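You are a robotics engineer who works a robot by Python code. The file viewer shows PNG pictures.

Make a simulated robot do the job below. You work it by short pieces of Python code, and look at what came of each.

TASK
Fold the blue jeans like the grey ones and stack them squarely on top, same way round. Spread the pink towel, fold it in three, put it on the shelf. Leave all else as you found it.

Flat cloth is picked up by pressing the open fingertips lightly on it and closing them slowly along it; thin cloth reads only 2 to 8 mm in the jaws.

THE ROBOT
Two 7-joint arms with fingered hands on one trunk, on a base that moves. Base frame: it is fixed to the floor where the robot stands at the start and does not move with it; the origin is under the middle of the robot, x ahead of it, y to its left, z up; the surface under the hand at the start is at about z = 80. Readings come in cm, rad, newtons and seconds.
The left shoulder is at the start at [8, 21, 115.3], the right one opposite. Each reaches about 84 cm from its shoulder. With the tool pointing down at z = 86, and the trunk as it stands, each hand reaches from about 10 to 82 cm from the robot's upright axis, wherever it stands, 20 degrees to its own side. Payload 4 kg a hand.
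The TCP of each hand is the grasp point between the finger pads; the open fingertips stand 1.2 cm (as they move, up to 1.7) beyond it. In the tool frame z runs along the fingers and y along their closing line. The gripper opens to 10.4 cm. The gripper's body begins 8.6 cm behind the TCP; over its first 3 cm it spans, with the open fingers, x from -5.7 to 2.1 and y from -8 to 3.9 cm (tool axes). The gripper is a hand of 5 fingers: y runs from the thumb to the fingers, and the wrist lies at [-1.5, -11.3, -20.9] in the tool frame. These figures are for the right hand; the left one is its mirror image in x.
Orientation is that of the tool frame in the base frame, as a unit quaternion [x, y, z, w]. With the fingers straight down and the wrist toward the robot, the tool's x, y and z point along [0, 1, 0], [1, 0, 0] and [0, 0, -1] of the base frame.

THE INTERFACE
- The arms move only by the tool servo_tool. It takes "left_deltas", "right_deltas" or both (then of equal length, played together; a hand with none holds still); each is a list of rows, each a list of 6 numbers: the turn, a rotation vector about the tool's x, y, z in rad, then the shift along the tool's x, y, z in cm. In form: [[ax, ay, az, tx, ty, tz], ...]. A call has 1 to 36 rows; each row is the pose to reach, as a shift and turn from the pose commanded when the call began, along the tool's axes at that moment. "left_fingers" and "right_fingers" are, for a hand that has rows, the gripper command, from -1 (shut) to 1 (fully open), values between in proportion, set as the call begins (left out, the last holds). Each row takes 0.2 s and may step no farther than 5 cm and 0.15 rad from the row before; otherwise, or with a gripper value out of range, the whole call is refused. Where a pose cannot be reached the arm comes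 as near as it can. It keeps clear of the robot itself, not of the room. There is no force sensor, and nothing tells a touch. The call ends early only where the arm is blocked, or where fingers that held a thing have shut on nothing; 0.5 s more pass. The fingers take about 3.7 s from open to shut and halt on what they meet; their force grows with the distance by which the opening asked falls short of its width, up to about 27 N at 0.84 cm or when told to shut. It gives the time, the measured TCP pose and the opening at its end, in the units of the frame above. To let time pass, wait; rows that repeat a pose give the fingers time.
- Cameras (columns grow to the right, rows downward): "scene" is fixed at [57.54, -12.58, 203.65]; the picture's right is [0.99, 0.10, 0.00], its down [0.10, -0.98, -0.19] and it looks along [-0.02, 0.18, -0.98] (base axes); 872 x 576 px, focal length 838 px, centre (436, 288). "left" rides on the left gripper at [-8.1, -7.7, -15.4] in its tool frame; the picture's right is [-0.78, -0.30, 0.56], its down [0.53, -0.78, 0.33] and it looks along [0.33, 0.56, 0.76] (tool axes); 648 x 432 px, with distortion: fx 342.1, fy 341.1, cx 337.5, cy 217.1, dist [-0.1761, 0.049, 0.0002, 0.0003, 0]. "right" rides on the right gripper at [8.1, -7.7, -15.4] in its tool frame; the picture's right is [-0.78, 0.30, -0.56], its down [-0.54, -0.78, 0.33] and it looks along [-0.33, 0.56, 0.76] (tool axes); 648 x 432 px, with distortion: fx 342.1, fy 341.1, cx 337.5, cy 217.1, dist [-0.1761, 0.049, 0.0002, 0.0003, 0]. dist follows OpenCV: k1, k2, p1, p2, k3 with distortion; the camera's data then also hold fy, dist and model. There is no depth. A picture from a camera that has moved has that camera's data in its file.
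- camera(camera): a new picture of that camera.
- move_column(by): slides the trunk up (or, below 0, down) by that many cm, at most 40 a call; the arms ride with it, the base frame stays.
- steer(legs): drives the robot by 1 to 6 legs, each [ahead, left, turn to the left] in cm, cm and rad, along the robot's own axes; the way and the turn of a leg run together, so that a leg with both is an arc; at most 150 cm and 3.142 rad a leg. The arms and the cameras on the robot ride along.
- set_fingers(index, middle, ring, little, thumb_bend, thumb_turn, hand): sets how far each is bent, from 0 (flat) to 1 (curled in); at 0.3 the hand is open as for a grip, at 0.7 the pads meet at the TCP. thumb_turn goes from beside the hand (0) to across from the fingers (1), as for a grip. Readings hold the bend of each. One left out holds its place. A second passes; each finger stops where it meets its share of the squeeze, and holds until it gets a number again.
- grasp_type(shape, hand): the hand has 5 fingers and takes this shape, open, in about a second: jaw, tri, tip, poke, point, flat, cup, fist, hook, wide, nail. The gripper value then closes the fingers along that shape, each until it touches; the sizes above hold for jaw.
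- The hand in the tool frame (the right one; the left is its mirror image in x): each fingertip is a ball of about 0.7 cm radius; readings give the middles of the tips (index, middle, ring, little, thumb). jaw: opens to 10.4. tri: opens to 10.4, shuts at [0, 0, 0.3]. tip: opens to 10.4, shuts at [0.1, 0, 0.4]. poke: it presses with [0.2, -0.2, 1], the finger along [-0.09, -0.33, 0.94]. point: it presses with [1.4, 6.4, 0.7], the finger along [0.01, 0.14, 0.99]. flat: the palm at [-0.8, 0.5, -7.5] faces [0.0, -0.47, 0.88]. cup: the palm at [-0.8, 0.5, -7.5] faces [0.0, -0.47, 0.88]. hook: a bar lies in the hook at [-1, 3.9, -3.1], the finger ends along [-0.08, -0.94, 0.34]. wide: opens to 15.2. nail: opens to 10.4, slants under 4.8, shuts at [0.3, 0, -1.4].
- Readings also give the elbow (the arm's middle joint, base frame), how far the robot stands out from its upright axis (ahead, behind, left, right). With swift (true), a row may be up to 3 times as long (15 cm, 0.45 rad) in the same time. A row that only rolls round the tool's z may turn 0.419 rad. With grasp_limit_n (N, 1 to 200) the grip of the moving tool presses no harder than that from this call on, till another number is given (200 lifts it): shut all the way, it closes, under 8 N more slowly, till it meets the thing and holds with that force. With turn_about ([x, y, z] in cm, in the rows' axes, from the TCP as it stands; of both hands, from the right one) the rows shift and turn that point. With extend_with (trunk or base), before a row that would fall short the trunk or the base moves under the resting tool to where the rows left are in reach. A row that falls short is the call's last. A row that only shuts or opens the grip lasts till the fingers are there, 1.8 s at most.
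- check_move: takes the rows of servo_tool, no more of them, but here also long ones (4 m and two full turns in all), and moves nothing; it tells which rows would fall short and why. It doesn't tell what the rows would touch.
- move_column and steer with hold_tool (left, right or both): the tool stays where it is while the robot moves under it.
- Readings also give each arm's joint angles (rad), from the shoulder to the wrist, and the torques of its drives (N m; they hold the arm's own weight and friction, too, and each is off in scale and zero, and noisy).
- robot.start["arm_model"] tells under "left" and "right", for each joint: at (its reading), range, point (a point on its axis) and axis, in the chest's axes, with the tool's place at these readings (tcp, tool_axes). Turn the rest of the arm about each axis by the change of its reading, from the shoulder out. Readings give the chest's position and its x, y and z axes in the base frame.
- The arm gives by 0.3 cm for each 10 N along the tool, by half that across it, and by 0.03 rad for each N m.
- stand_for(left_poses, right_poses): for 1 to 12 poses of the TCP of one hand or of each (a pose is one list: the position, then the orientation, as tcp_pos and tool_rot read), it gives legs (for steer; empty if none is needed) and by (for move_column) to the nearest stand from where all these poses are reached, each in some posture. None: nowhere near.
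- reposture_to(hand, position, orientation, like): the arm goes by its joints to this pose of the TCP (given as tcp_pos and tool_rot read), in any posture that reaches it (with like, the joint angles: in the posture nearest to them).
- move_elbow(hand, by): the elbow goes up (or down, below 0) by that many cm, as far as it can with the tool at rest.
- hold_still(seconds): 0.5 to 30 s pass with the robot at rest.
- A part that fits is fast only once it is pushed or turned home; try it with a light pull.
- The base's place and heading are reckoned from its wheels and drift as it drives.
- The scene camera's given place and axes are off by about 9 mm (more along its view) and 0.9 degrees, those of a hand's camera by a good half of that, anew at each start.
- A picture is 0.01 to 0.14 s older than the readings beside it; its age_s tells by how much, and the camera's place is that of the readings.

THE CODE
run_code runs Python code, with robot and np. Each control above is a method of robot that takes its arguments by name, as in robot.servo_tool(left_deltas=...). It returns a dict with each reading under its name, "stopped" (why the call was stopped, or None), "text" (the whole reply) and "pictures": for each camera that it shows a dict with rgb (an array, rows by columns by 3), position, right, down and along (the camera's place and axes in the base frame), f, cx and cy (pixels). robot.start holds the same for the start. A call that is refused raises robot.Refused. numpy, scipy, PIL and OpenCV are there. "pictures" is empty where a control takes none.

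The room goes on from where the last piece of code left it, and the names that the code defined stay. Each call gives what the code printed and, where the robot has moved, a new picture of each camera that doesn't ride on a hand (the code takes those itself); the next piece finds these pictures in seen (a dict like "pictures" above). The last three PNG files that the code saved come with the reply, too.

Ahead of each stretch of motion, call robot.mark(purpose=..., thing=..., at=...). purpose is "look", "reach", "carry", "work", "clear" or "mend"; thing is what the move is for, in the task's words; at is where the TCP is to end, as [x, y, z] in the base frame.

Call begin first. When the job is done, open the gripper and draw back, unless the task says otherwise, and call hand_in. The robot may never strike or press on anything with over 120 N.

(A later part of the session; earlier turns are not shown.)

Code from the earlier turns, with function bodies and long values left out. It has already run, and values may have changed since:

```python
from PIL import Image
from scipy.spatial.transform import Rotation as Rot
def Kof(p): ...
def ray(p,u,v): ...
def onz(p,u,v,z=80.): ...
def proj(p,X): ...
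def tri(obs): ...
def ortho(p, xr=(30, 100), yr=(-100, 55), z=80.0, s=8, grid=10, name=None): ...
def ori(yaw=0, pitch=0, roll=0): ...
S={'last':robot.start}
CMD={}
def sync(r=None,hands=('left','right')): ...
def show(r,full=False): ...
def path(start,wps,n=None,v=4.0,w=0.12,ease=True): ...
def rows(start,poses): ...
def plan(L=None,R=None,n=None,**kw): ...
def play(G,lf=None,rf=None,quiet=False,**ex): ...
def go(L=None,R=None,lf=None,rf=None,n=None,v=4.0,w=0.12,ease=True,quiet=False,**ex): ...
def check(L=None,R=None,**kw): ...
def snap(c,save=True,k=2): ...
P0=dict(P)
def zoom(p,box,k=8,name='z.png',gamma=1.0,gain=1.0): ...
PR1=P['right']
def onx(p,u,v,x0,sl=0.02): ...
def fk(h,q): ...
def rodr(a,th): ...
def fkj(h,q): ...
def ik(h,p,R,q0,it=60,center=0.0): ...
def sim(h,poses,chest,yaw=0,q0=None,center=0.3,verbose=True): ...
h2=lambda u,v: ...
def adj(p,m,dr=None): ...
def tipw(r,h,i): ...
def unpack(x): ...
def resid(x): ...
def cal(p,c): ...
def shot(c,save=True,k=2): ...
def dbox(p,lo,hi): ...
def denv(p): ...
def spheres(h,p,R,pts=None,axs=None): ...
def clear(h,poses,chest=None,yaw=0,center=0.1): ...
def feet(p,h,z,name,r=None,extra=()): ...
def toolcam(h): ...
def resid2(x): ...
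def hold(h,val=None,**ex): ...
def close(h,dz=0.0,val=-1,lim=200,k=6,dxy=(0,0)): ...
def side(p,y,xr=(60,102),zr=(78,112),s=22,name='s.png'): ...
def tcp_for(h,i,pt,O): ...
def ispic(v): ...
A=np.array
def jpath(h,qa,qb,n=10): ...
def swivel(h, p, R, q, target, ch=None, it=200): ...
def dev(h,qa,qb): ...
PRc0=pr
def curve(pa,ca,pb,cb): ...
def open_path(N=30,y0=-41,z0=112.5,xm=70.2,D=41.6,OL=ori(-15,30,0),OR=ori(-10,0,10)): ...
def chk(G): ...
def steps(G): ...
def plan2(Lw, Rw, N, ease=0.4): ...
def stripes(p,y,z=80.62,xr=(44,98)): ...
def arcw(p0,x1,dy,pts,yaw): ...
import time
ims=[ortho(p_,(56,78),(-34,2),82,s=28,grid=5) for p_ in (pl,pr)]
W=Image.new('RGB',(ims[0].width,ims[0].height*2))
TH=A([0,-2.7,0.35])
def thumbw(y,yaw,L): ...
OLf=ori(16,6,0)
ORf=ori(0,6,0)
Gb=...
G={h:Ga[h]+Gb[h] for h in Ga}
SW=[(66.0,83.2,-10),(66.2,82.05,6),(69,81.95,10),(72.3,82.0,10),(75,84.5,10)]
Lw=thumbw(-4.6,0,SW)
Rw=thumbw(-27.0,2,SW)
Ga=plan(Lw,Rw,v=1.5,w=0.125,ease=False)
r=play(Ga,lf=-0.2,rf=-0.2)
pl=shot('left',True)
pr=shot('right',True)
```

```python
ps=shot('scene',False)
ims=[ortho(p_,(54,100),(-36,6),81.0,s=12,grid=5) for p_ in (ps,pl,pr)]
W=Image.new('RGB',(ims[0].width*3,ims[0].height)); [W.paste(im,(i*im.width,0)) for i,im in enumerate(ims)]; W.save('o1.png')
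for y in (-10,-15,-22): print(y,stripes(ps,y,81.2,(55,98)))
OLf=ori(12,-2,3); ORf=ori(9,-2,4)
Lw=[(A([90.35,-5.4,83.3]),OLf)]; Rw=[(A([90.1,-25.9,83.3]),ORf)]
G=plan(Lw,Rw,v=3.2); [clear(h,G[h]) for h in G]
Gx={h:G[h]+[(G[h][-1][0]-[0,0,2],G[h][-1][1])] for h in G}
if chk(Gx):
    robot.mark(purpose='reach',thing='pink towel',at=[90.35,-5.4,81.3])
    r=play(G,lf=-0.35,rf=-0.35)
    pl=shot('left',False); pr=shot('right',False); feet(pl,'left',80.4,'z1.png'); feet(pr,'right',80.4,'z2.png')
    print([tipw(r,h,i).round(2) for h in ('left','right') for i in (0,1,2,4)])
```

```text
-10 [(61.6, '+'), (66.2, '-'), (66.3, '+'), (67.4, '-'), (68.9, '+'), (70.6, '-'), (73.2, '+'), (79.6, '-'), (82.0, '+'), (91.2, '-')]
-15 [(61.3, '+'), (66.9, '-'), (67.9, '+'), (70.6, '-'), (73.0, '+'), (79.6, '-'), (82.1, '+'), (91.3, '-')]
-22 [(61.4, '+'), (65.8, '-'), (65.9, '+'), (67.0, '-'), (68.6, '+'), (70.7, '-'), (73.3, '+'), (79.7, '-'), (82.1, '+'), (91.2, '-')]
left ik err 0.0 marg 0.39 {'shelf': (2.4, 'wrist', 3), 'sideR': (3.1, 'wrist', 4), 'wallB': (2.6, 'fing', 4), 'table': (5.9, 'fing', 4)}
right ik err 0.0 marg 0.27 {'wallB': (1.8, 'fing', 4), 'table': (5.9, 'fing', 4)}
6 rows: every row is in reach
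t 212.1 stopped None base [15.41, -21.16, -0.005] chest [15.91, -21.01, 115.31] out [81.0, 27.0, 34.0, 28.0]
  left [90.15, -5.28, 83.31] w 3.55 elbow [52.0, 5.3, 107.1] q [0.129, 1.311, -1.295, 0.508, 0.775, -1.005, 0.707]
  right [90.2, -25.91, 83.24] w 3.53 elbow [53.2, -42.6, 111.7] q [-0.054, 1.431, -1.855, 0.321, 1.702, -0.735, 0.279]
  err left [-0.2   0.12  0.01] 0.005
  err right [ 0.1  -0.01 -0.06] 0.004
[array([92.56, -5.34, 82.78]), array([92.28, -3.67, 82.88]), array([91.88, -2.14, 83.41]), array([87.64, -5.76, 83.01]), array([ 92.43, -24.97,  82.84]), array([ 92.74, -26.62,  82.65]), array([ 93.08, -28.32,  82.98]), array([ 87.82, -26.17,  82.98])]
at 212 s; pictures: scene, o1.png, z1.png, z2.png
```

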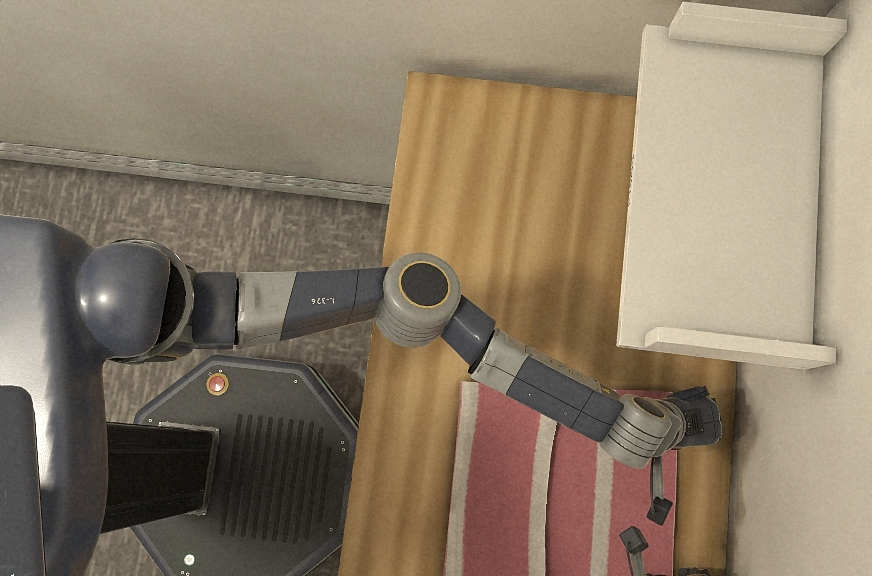

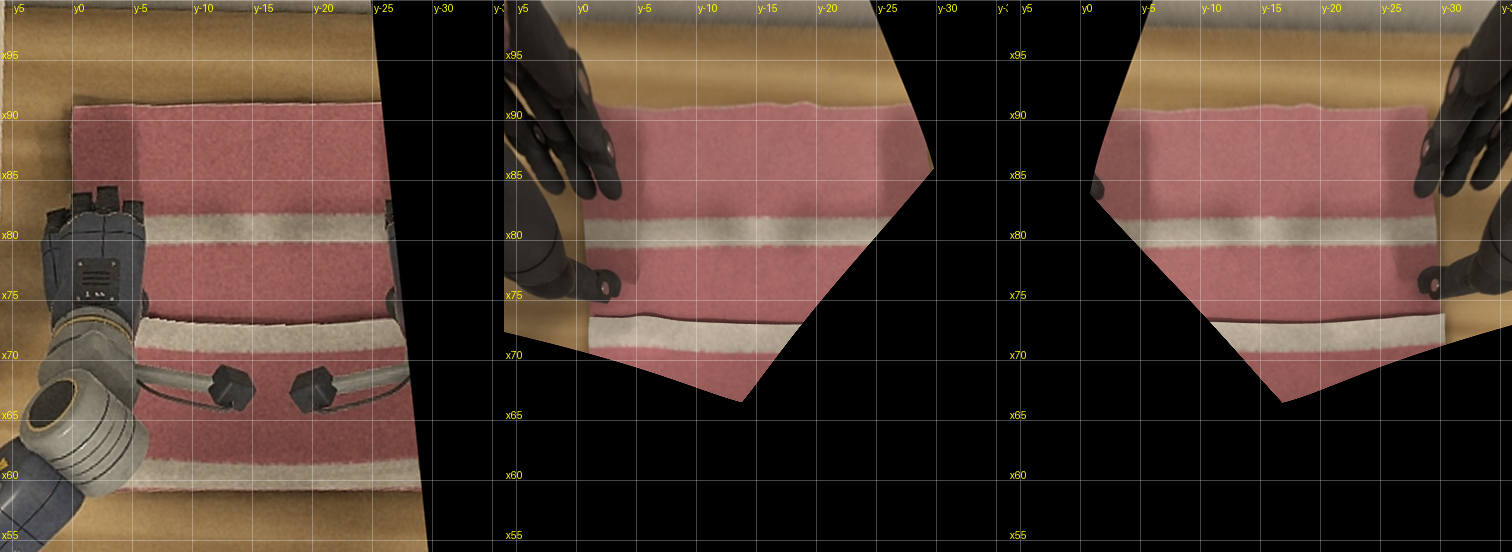

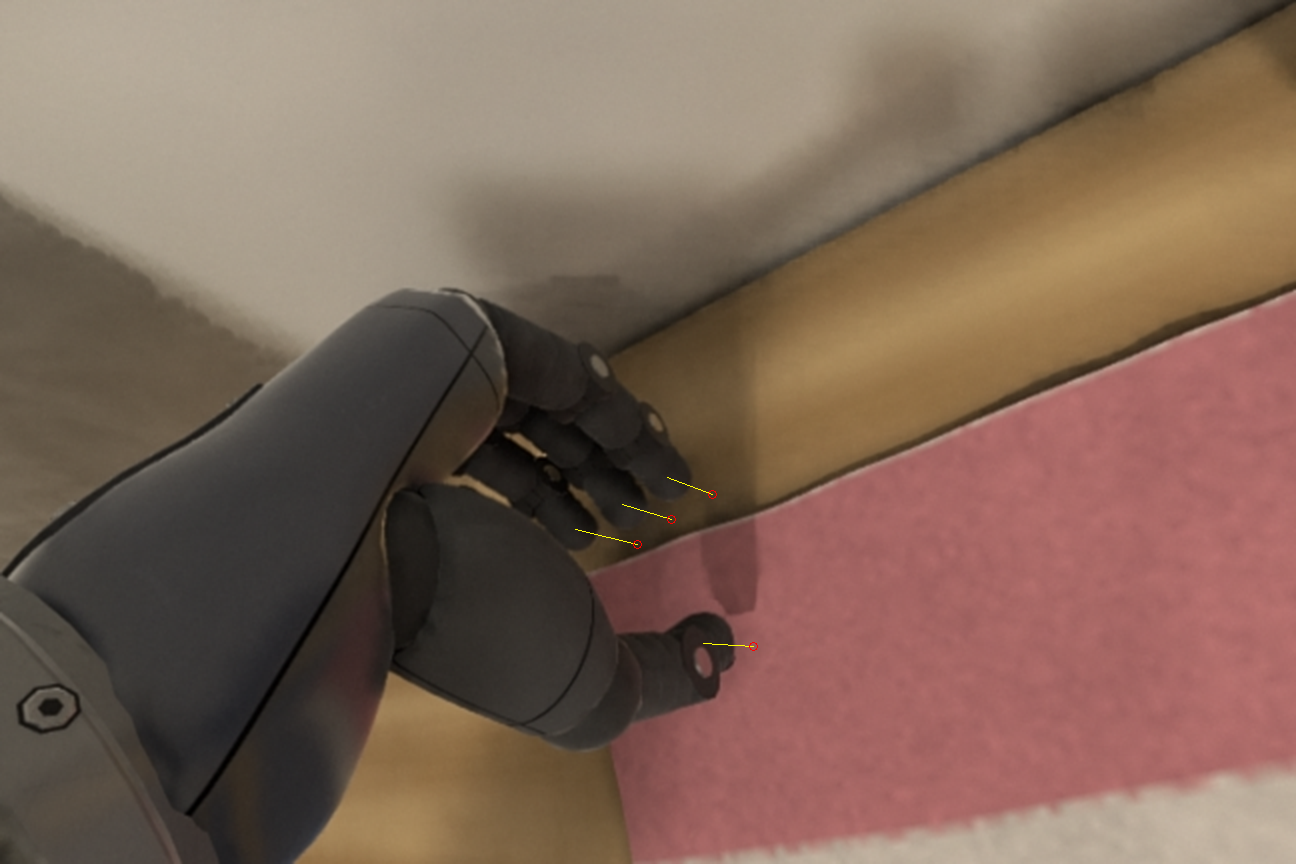

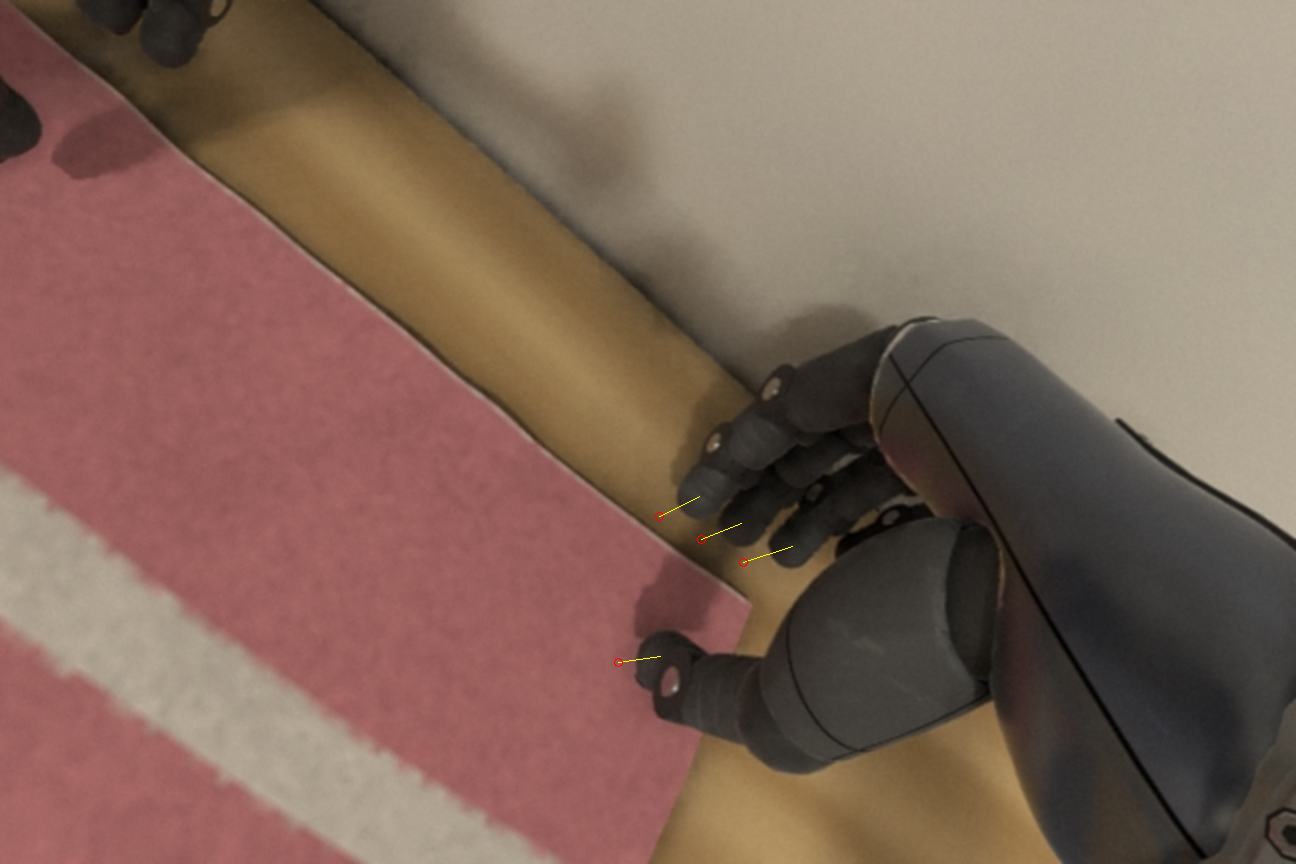

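```python
go(L=[(A([90.35,-5.4,81.33]),OLf)],R=[(A([90.1,-25.9,81.42]),ORf)],n=2,quiet=True)
r=close(['left','right'])
pl=shot('left',False); pr=shot('right',False); ps=shot('scene',False)
zoom(pl,(250,170,470,400),k=4,name='z1.png',gamma=0.8); zoom(pr,(230,170,450,400),k=4,name='z2.png',gamma=0.8)
for y in (-12,-15,-22): print(y,stripes(ps,y,81.0,(55,98)))
```

```text
left t 216.1 w 0.0 err [-0.19 -0.11  0.18] [[-0.61, 0.61, 0.46], [1.14, 0.49, 0.58], [2.92, 0.05, 0.12], [4.35, 0.22, -1.18], [0.06, -0.92, 0.34]]
right t 216.1 w 0.0 err [-0.02  0.03  0.03] [[0.65, 0.54, 0.57], [-1.08, 0.41, 0.35], [-2.87, 0.0, -0.06], [-4.3, 0.09, -1.21], [0.09, -0.69, 0.4]]
-12 [(62.0, '+'), (71.2, '-'), (73.9, '+'), (80.6, '-'), (83.0, '+'), (87.2, '-'), (88.8, '+'), (91.3, '-')]
-15 [(62.0, '+'), (71.3, '-'), (73.7, '+'), (80.5, '-'), (83.0, '+'), (87.3, '-'), (89.1, '+'), (91.5, '-')]
-22 [(62.2, '+'), (71.5, '-'), (74.0, '+'), (80.6, '-'), (82.9, '+'), (83.9, '-'), (86.9, '+'), (90.4, '-')]
at 216 s; pictures: scene, z1.png, z2.png
```

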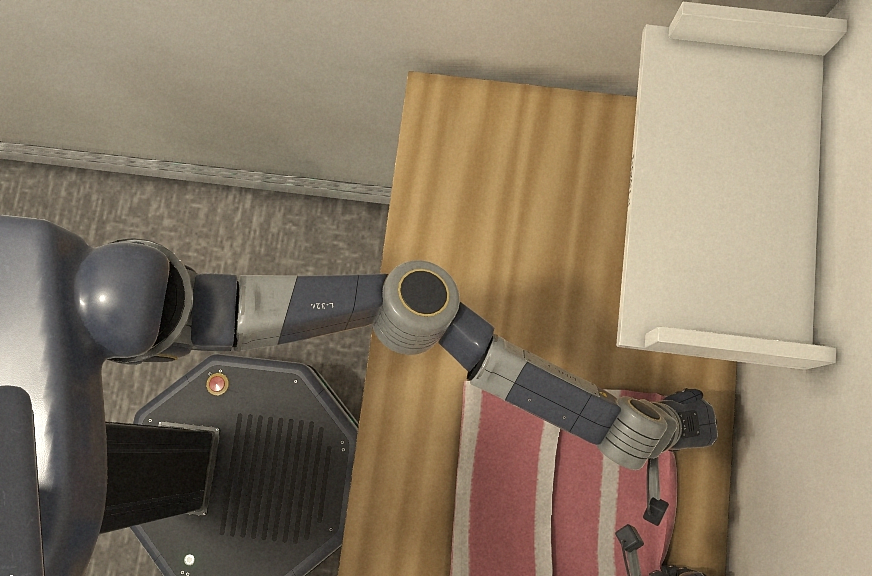

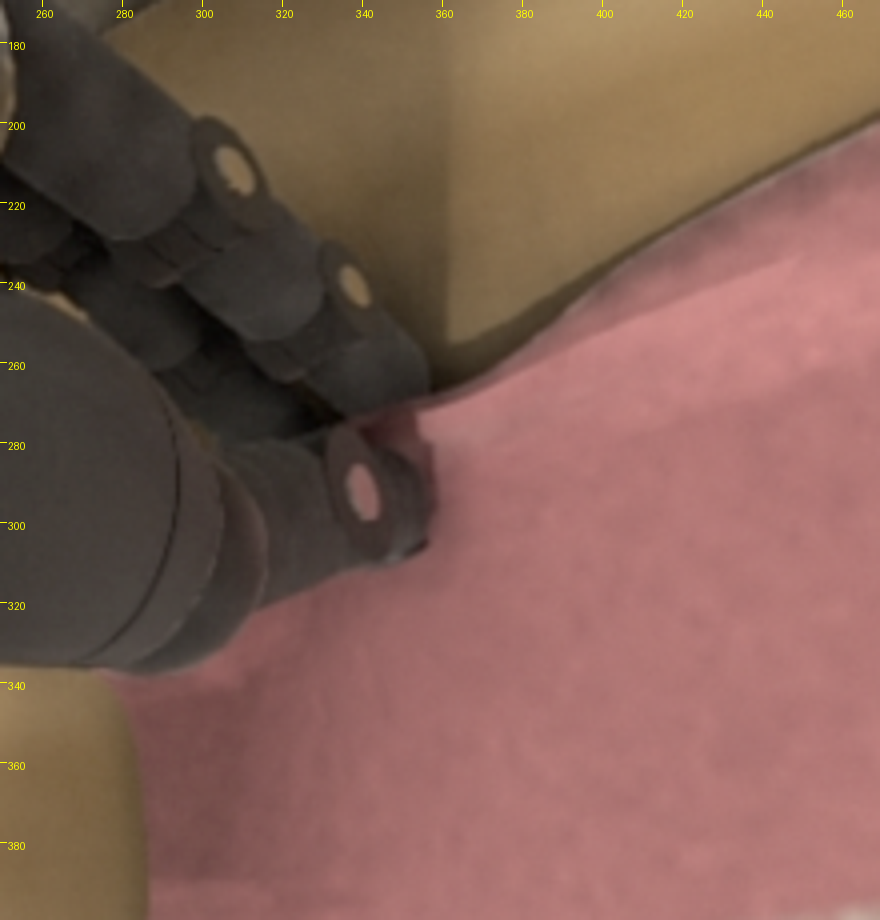

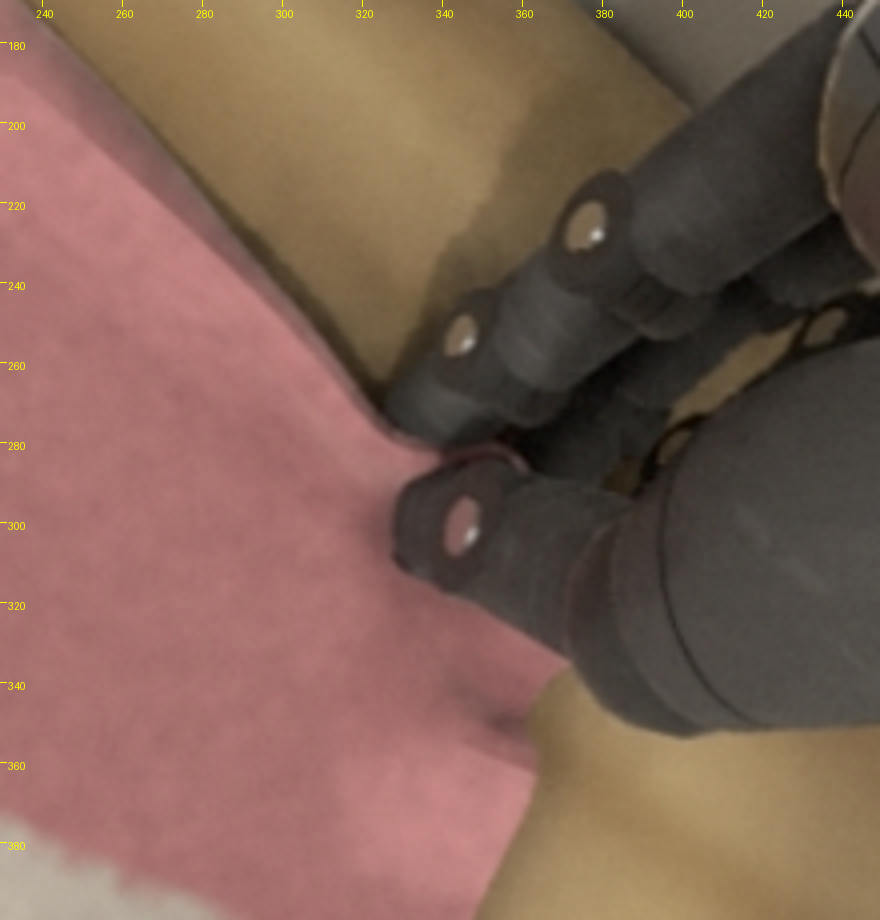

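```python
def arcw2(p0,x1,dy,pts):
    return [(A([p0[0]+(x1-p0[0])*f,p0[1]+dy*f,z]),ori(*o)) for f,z,o in pts]
F=[0.1,0.3,0.53,0.8,1]; Z=[84.8,90,93.2,89.8,83.9]
Lw=arcw2(CMD['left'][0],62.75,-1.3,list(zip(F,Z,[(11,1,3),(8,6,2),(4,12,0),(0,18,-2),(-2,22,-2)])))
Rw=arcw2(CMD['right'][0],62.45,-1.55,list(zip(F,Z,[(9,1,4),(8,6,4),(7,12,3),(5,18,3),(4,22,3)])))
G=plan2(Lw,Rw,16); steps(G); [clear(h,G[h]) for h in G]
if chk(G):
    robot.mark(purpose='work',thing='pink towel',at=Lw[-1][0].round(1).tolist())
    r=play(G)
    pl=shot('left',True); pr=shot('right',True); ps=shot('scene',False)
    ims=[ortho(p_,(52,84),(-36,4),82,s=13,grid=5) for p_ in (ps,pl,pr)]
    W=Image.new('RGB',(ims[0].width*3,ims[0].height)); [W.paste(im,(i*im.width,0)) for i,im in enumerate(ims)]; W.save('o1.png')
```

```text
left max step 2.75 cm 0.050 rad
right max step 2.75 cm 0.040 rad
left ik err 0.0 marg 0.48 {'shelf': (2.6, 'kn', 7), 'sideR': (3.3, 'kn', 6), 'wallB': (3.5, 'fing', 0), 'table': (5.1, 'thumb', 15)}
right ik err 0.0 marg 0.41 {'wallB': (2.8, 'fing', 0), 'table': (5.1, 'thumb', 15)}
16 rows: every row is in reach
t 220.6 stopped None base [15.41, -21.16, -0.005] chest [15.73, -21.01, 115.31] out [50.0, 27.0, 51.0, 43.0]
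  left [62.59, -6.68, 84.02] w 0.0 elbow [31.1, 23.1, 97.8] q [1.192, 0.918, -2.033, 2.101, -0.162, -1.096, 1.292]
  right [62.42, -27.49, 83.94] w 0.0 elbow [49.7, -56.6, 114.8] q [0.445, 1.51, -2.255, 2.023, 0.075, -1.302, 2.14]
  err left [-0.16  0.02  0.12] 0.003
  err right [-0.03 -0.04  0.04] 0.009
at 221 s; pictures: scene, left.png, right.png, o1.png
```

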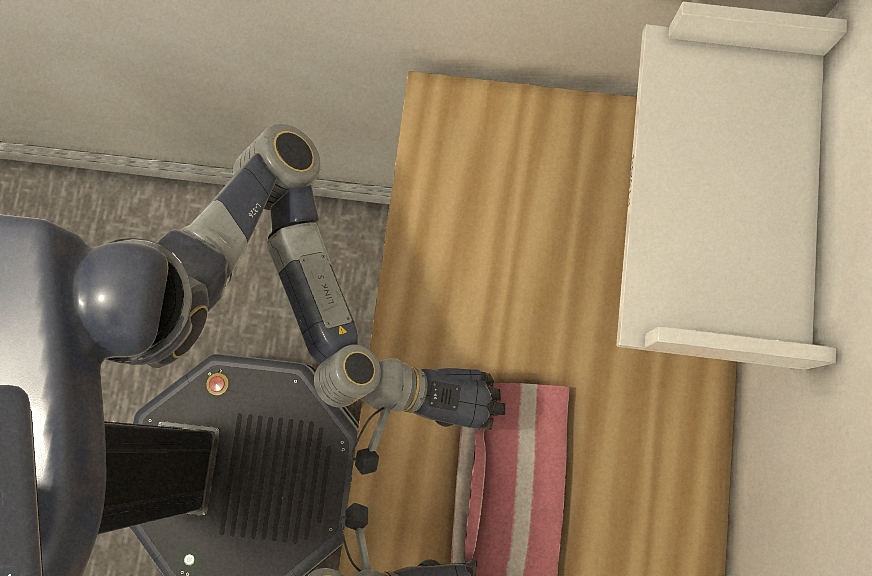

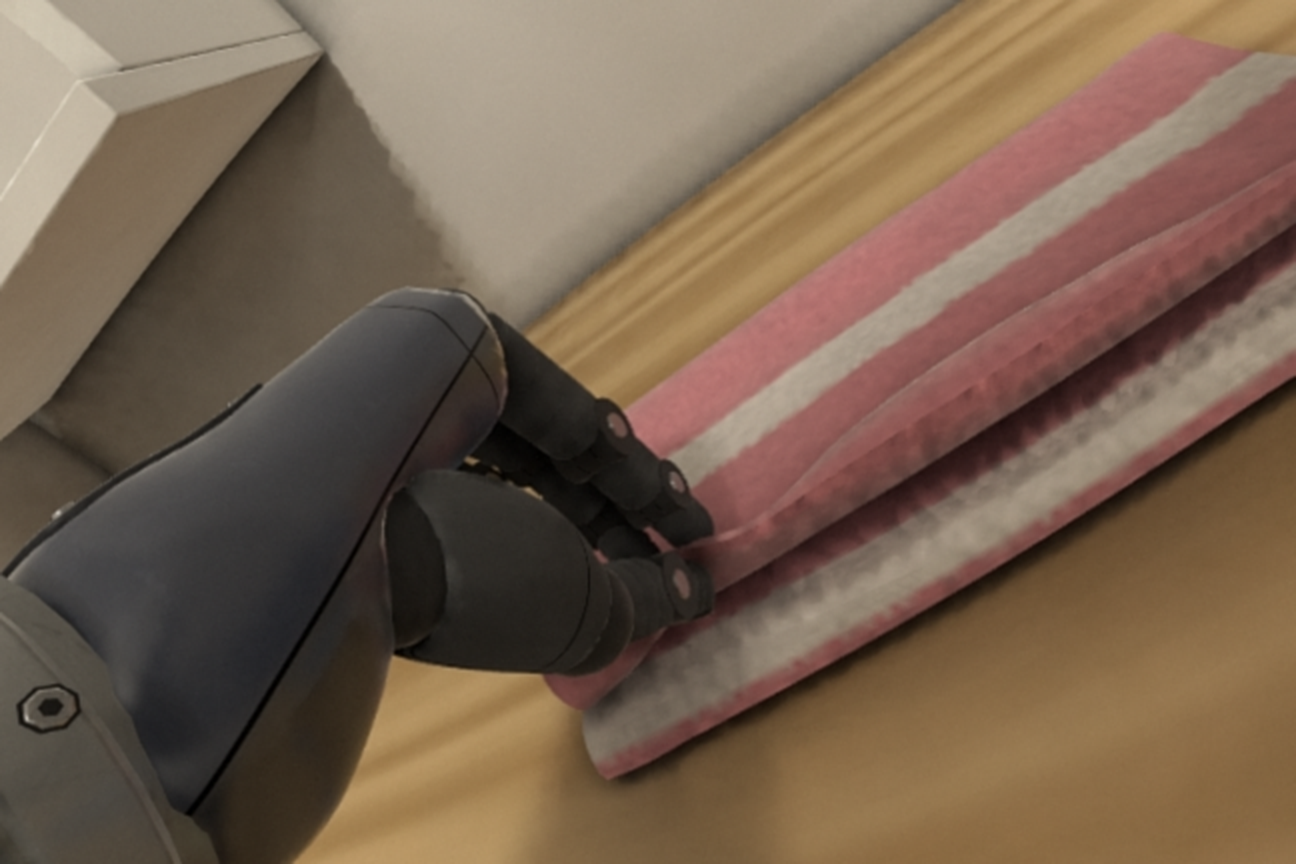

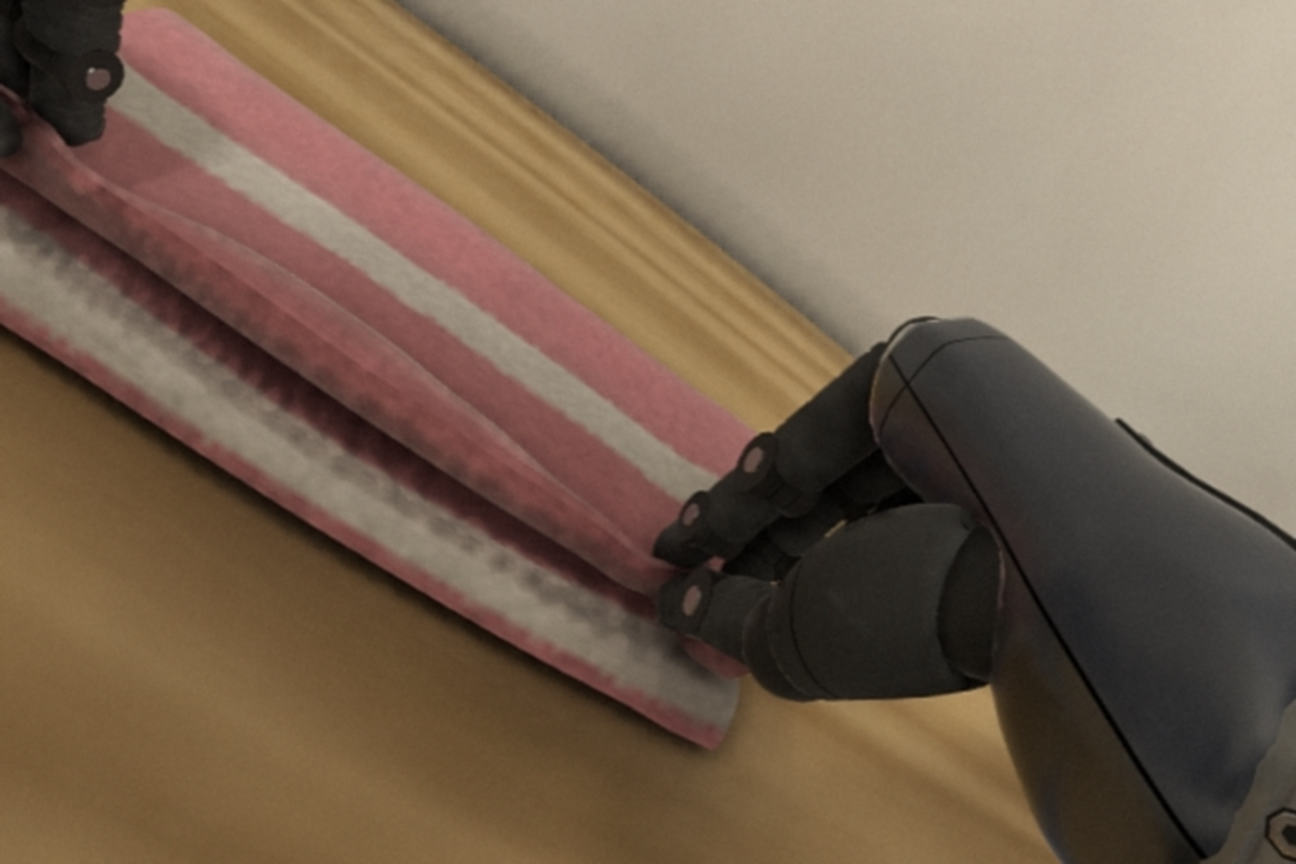

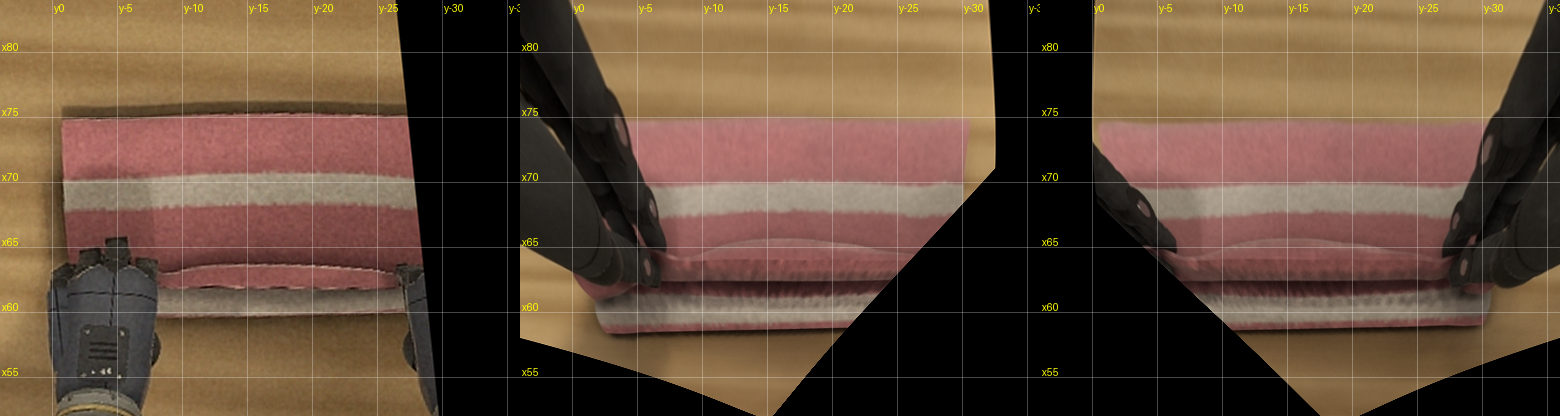

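```python
robot.mark(purpose='clear',thing='pink towel',at=[62.2,-6.7,84.3])
d=A([-0.4,0,0.4])
play({h:[(CMD[h][0]+d*(i+1)/4,CMD[h][1]) for i in range(4)] for h in CMD},lf=0,rf=0,quiet=True)
r=hold(['left','right'],0)
print([tipw(r,h,i).round(2) for h in ('left','right') for i in (0,1,4)])
time.sleep(1)
pl=shot('left',True); pr=shot('right',True); ps=shot('scene',False)
ims=[ortho(p_,(52,84),(-36,4),82,s=13,grid=5) for p_ in (ps,pl,pr)]
W=Image.new('RGB',(ims[0].width*3,ims[0].height)); [W.paste(im,(i*im.width,0)) for i,im in enumerate(ims)]; W.save('o1.png')
```

```text
[array([65.31, -7.24, 85.19]), array([65.33, -5.65, 85.23]), array([59.12, -6.49, 82.82]), array([ 65.21, -26.65,  85.19]), array([ 65.36, -28.37,  85.1 ]), array([ 59.04, -27.78,  82.75])]
at 222 s; pictures: scene, left.png, right.png, o1.png
```

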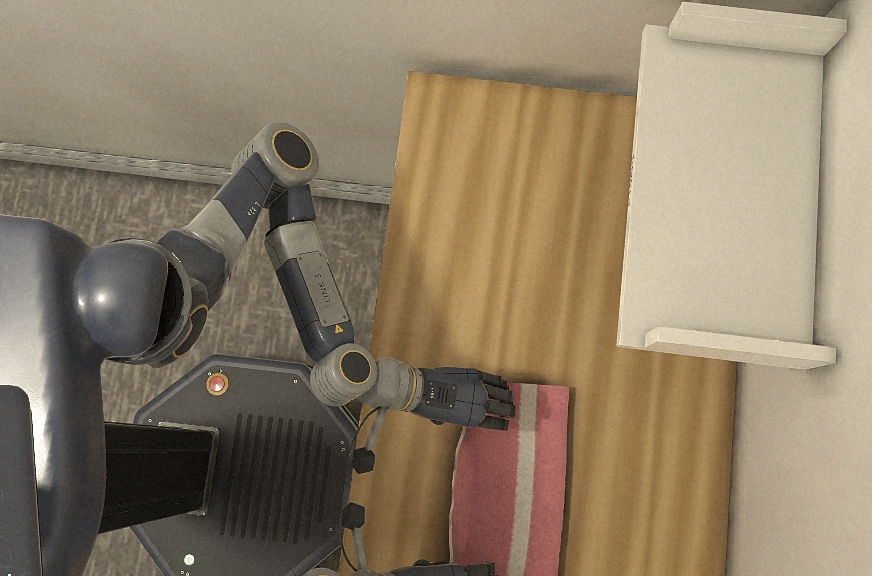

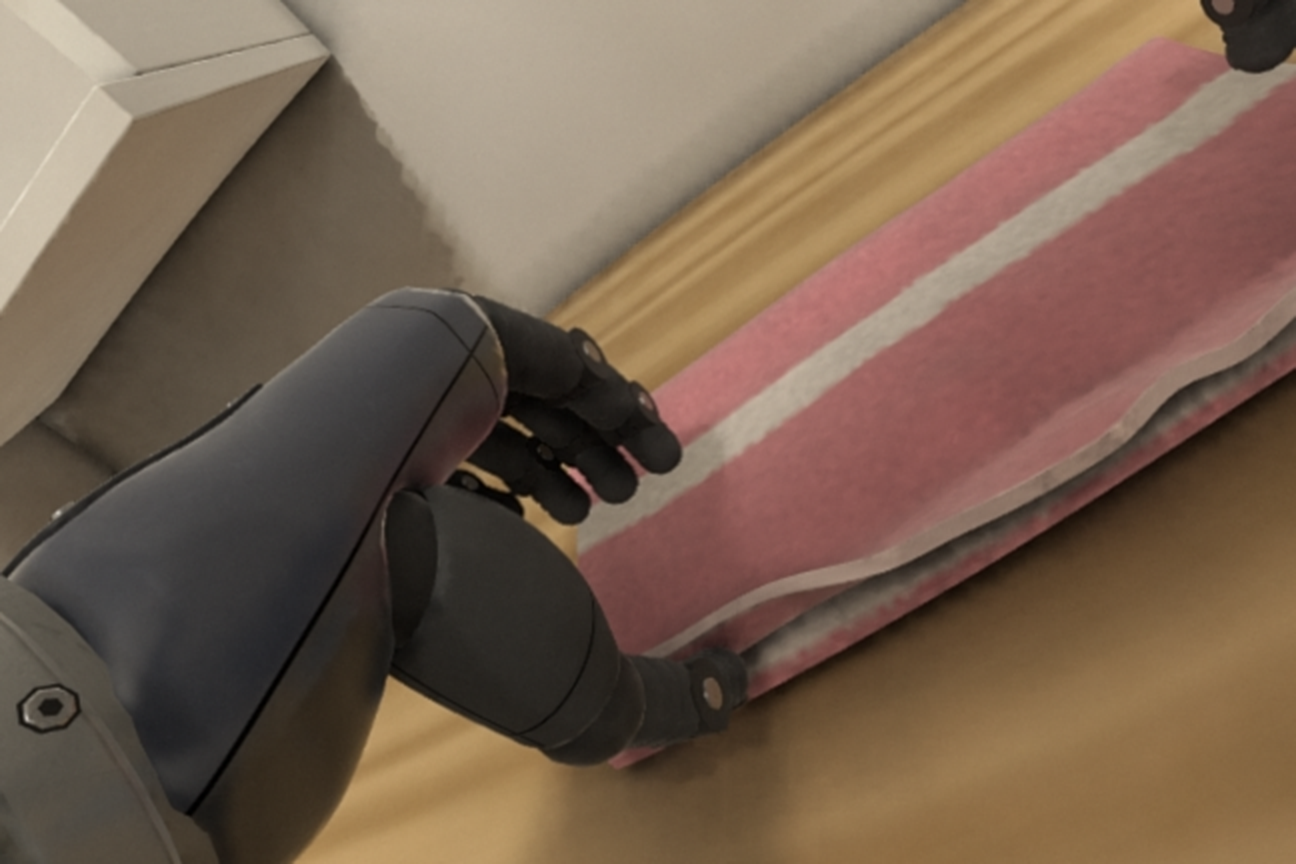

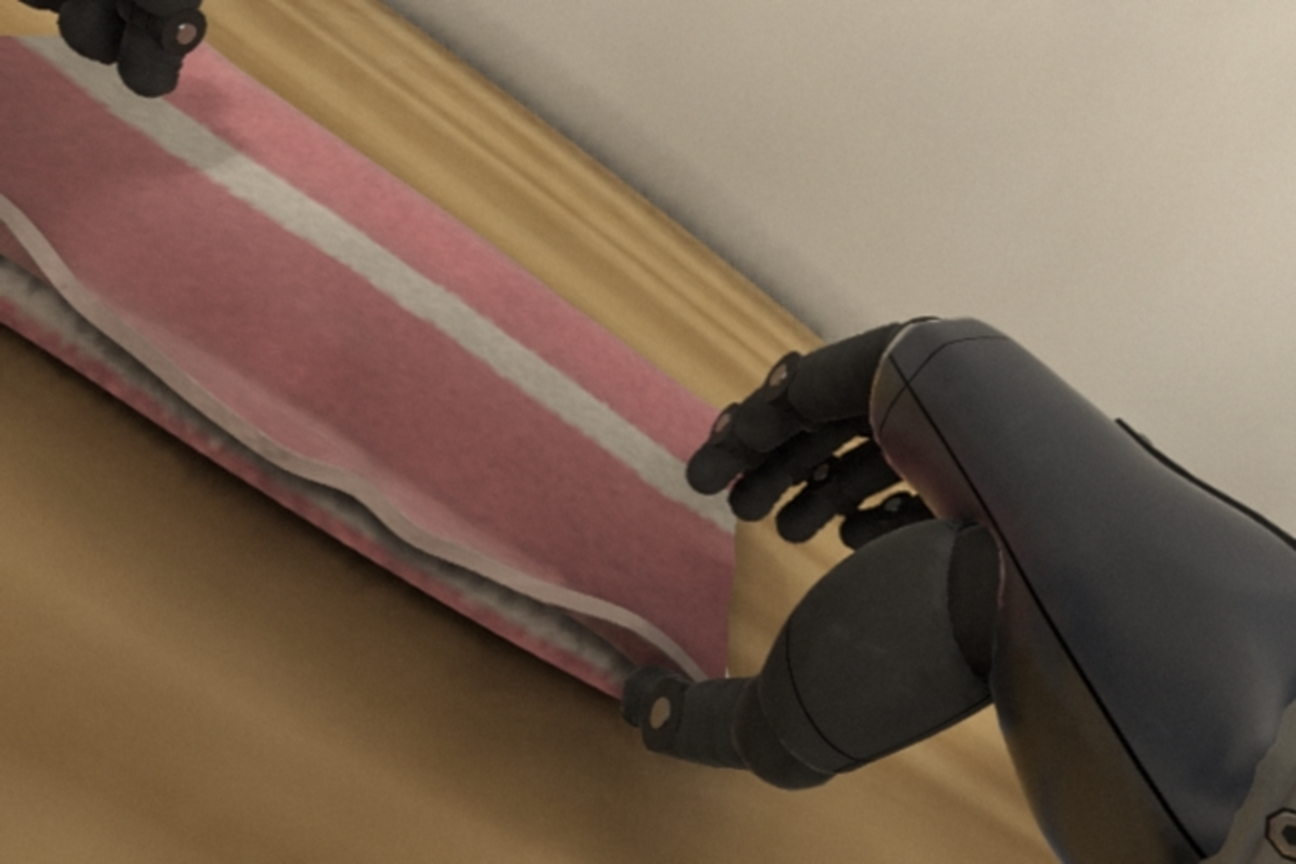

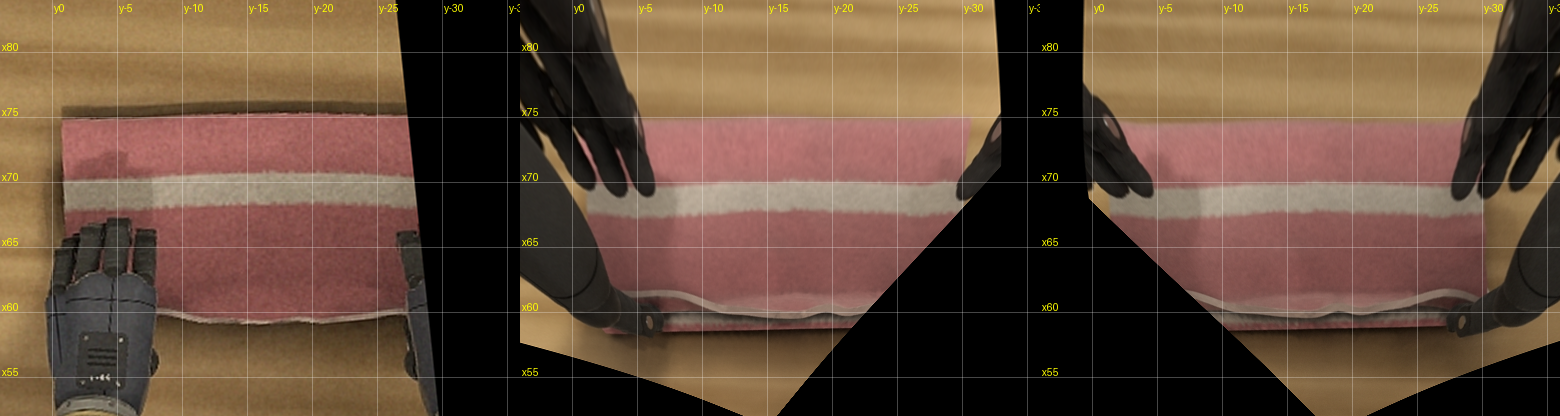

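```python
B=A([21.5,-14.0]); HB=20.
chB=A([B[0]+0.3,B[1]+0.1,115.3]); YC=22.8; HW=10.45
def lay(y,yaw,roll): return [(A([x,y,z]),ori(yaw,p,roll)) for x,z,p in [(72,128,45),(84,126,48),(95,121.5,48),(93,118,45),(88,113.5,38),(83,108.6,30)]]
for h,y,yaw,roll,seed in (('left',YC+HW,8,-2,[1.0,1.4,-1.4,1.5,0.5,-0.8,1]),('right',YC-HW,14,3,[0.2,1.5,-1.6,1.2,1,-0.8,1])):
    W_=lay(y,yaw,roll); o=sim(h,W_,chB,HB,q0=seed,center=0.1)
    sh=chB+Rot.from_euler('z',HB,degrees=True).apply([7.74,21 if h=='left' else -21,0])
    for (p,R),(q,err,m,pts) in zip(W_,o):
        w=pts[5]; d=np.linalg.norm(w-sh); rr=np.sqrt(max(30.1**2-d*d/4,0)); ax=(w-sh)/d
        best={}
        for c_,r_,n_ in spheres(h,p,R,pts):
            for k,dd in denv(c_).items():
                if k not in best or dd-r_<best[k][0]: best[k]=(round(float(dd-r_),1),n_)
        print('     d %.1f worst elbow y %.1f'%(d,(w[1]+sh[1])/2+rr*np.sqrt(1-ax[1]**2)+6.5),{k:v for k,v in best.items() if v[0]<6})
ims=[Image.fromarray(x['rgb']) for x in (P0['left'],P0['right'],PR1,PRc0)]
W=Image.new('RGB',(1296,864)); [W.paste(im,(648*(i%2),432*(i//2))) for i,im in enumerate(ims)]; W.save('z1.png')
```

```text
left [ 72.   33.2 128. ] err 0.0 marg 0.55 q [ 1.01  1.61 -0.87  1.5   1.21 -0.88  0.3 ] elb [ 27.  38. 115.] wr [ 49.1  32.3 134.7]
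   left [ 84.   33.2 126. ] err 0.0 marg 0.62 q [ 0.65  1.54 -0.85  1.14  1.01 -0.72  0.17] elb [ 37.  34. 113.] wr [ 60.8  32.2 131.5]
   left [ 95.   33.2 121.5] err 0.0 marg 0.53 q [ 0.3   1.58 -0.78  0.56  1.12 -0.5  -0.2 ] elb [ 45.  28. 114.] wr [ 71.8  32.2 127. ]
   left [ 93.   33.2 118. ] err 0.0 marg 0.69 q [ 0.36  1.48 -0.76  0.73  0.99 -0.57 -0.1 ] elb [ 44.  29. 111.] wr [ 70.1  32.3 124.7]
   left [ 88.   33.2 113.5] err 0.0 marg 0.81 q [ 0.49  1.36 -0.77  0.99  0.9  -0.75  0.02] elb [ 40.  31. 108.] wr [ 66.1  32.4 122.9]
   left [ 83.   33.2 108.6] err 0.0 marg 0.90 q [ 0.6   1.26 -0.8   1.17  0.88 -0.92  0.06] elb [ 37.  32. 105.] wr [ 62.6  32.6 121. ]
     d 41.1 worst elbow y 44.8 {'wallL': (3.2, 'elbow')}
     d 48.4 worst elbow y 42.4 {}
     d 56.5 worst elbow y 36.3 {'wallB': (3.6, 'fing')}
     d 54.6 worst elbow y 38.3 {'wallB': (5.2, 'fing')}
     d 50.9 worst elbow y 41.2 {}
     d 47.7 worst elbow y 42.9 {'shelf': (2.6, 'thumb'), 'sideL': (3.5, 'fing')}
   right [ 72.   12.4 128. ] err 0.0 marg 0.26 q [-0.11  1.82 -1.14  1.42  0.27 -1.75  1.17] elb [ 63. -20. 122.] wr [ 50.6   4.3 134.7]
   right [ 84.   12.4 126. ] err 0.0 marg 0.56 q [-0.05  1.61 -0.99  1.23  0.04 -1.39  1.02] elb [ 65. -21. 115.] wr [ 62.2   4.2 131.5]
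   right [ 95.   12.4 121.5] err 0.0 marg 0.65 q [-0.06  1.52 -0.9   0.89 -0.06 -1.01  0.97] elb [ 64. -21. 113.] wr [ 73.2   4.2 127. ]
   right [ 93.   12.4 118. ] err 0.0 marg 0.74 q [-0.07  1.42 -0.84  0.99 -0.11 -1.09  0.95] elb [ 64. -20. 110.] wr [ 71.6   4.3 124.7]
   right [ 88.   12.4 113.5] err 0.0 marg 0.73 q [-0.1   1.31 -0.79  1.16 -0.11 -1.27  0.91] elb [ 63. -20. 106.] wr [ 67.5   4.6 122.9]
   right [ 83.   12.4 108.6] err 0.0 marg 0.57 q [-0.14  1.21 -0.75  1.28 -0.11 -1.44  0.9 ] elb [ 61. -19. 103.] wr [ 64.    4.9 120.9]
     d 42.7 worst elbow y 5.1 {}
     d 46.7 worst elbow y 5.6 {}
     d 52.4 worst elbow y 4.1 {'wallB': (2.7, 'fing')}
     d 50.8 worst elbow y 4.8 {'wallB': (4.3, 'fing')}
     d 47.9 worst elbow y 5.5 {'sideR': (5.0, 'thumb')}
     d 45.7 worst elbow y 5.6 {'shelf': (2.6, 'thumb'), 'sideR': (3.0, 'kn')}
at 222 s; pictures: z1.png
```

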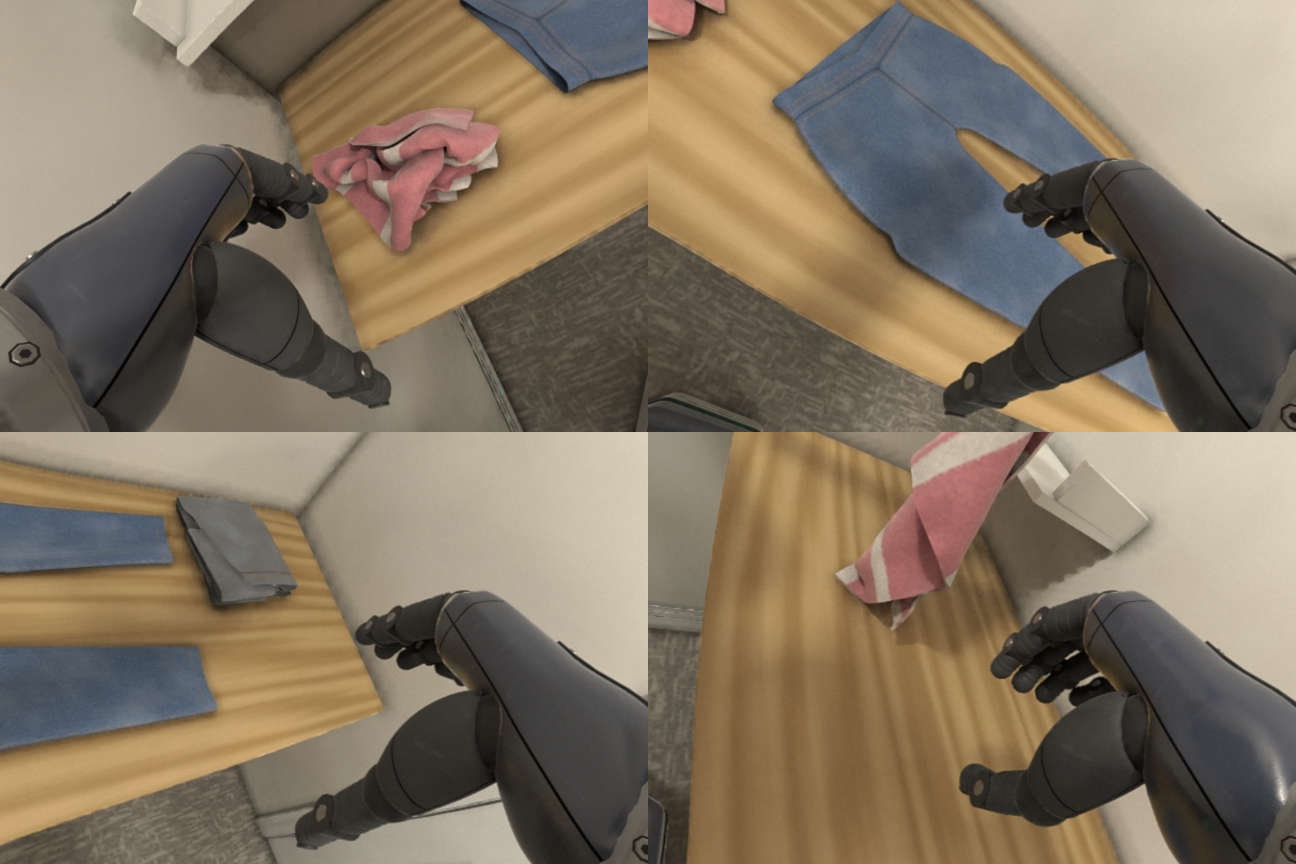

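```python
OLc=ori(4,18,-2); ORc=ori(10,18,3); THc=A([0,-2.5,0.35])
def byth(pt,O): return (A(pt,float)-O.apply(THc),O)
Lw=[byth([57.6,-6.2,82.9],ori(1,21,-2)),byth([57.5,-5.7,82.0],OLc)]; Rw=[byth([57.6,-27.4,82.9],ori(7,21,3)),byth([57.7,-26.8,82.0],ORc)]
G=plan(Lw,Rw,n=5)
Gx={'left':G['left']+[byth([58.7,-5.7,80.8],OLc)],'right':G['right']+[byth([58.9,-26.8,80.85],ORc)]}
if chk(Gx):
    robot.mark(purpose='reach',thing='pink towel',at=Gx['left'][-1][0].round(1).tolist())
    r=play(G,lf=-0.33,rf=-0.33)
    print([tipw(r,h,i).round(2) for h in ('left','right') for i in (0,1,4)])
    time.sleep(1)
    pl=shot('left',True); pr=shot('right',True); ps=shot('scene',False)
    ims=[ortho(p_,(52,84),(-36,4),82,s=13,grid=5) for p_ in (ps,pl,pr)]
    W=Image.new('RGB',(ims[0].width*3,ims[0].height)); [W.paste(im,(i*im.width,0)) for i,im in enumerate(ims)]; W.save('o1.png')
```

```text
6 rows: every row is in reach
t 223.6 stopped None base [15.42, -21.16, -0.005] chest [15.71, -21.01, 115.35] out [50.0, 27.0, 51.0, 43.0]
  left [59.57, -5.5, 83.19] w 3.48 elbow [29.8, 22.9, 97.0] q [1.243, 0.88, -2.096, 2.164, -0.175, -1.241, 1.325]
  right [59.9, -26.45, 83.12] w 3.31 elbow [49.5, -56.8, 115.4] q [0.454, 1.527, -2.278, 2.065, 0.08, -1.216, 2.108]
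  err left [-0.19  0.03  0.08] 0.002
  err right [-0.04 -0.03  0.02] 0.002
[array([62.01, -5.97, 83.53]), array([61.88, -4.21, 83.55]), array([57.31, -5.67, 82.1 ]), array([ 62.1 , -25.47,  83.56]), array([ 62.56, -27.13,  83.44]), array([ 57.64, -26.78,  82.08])]
at 224 s; pictures: scene, left.png, right.png, o1.png
```

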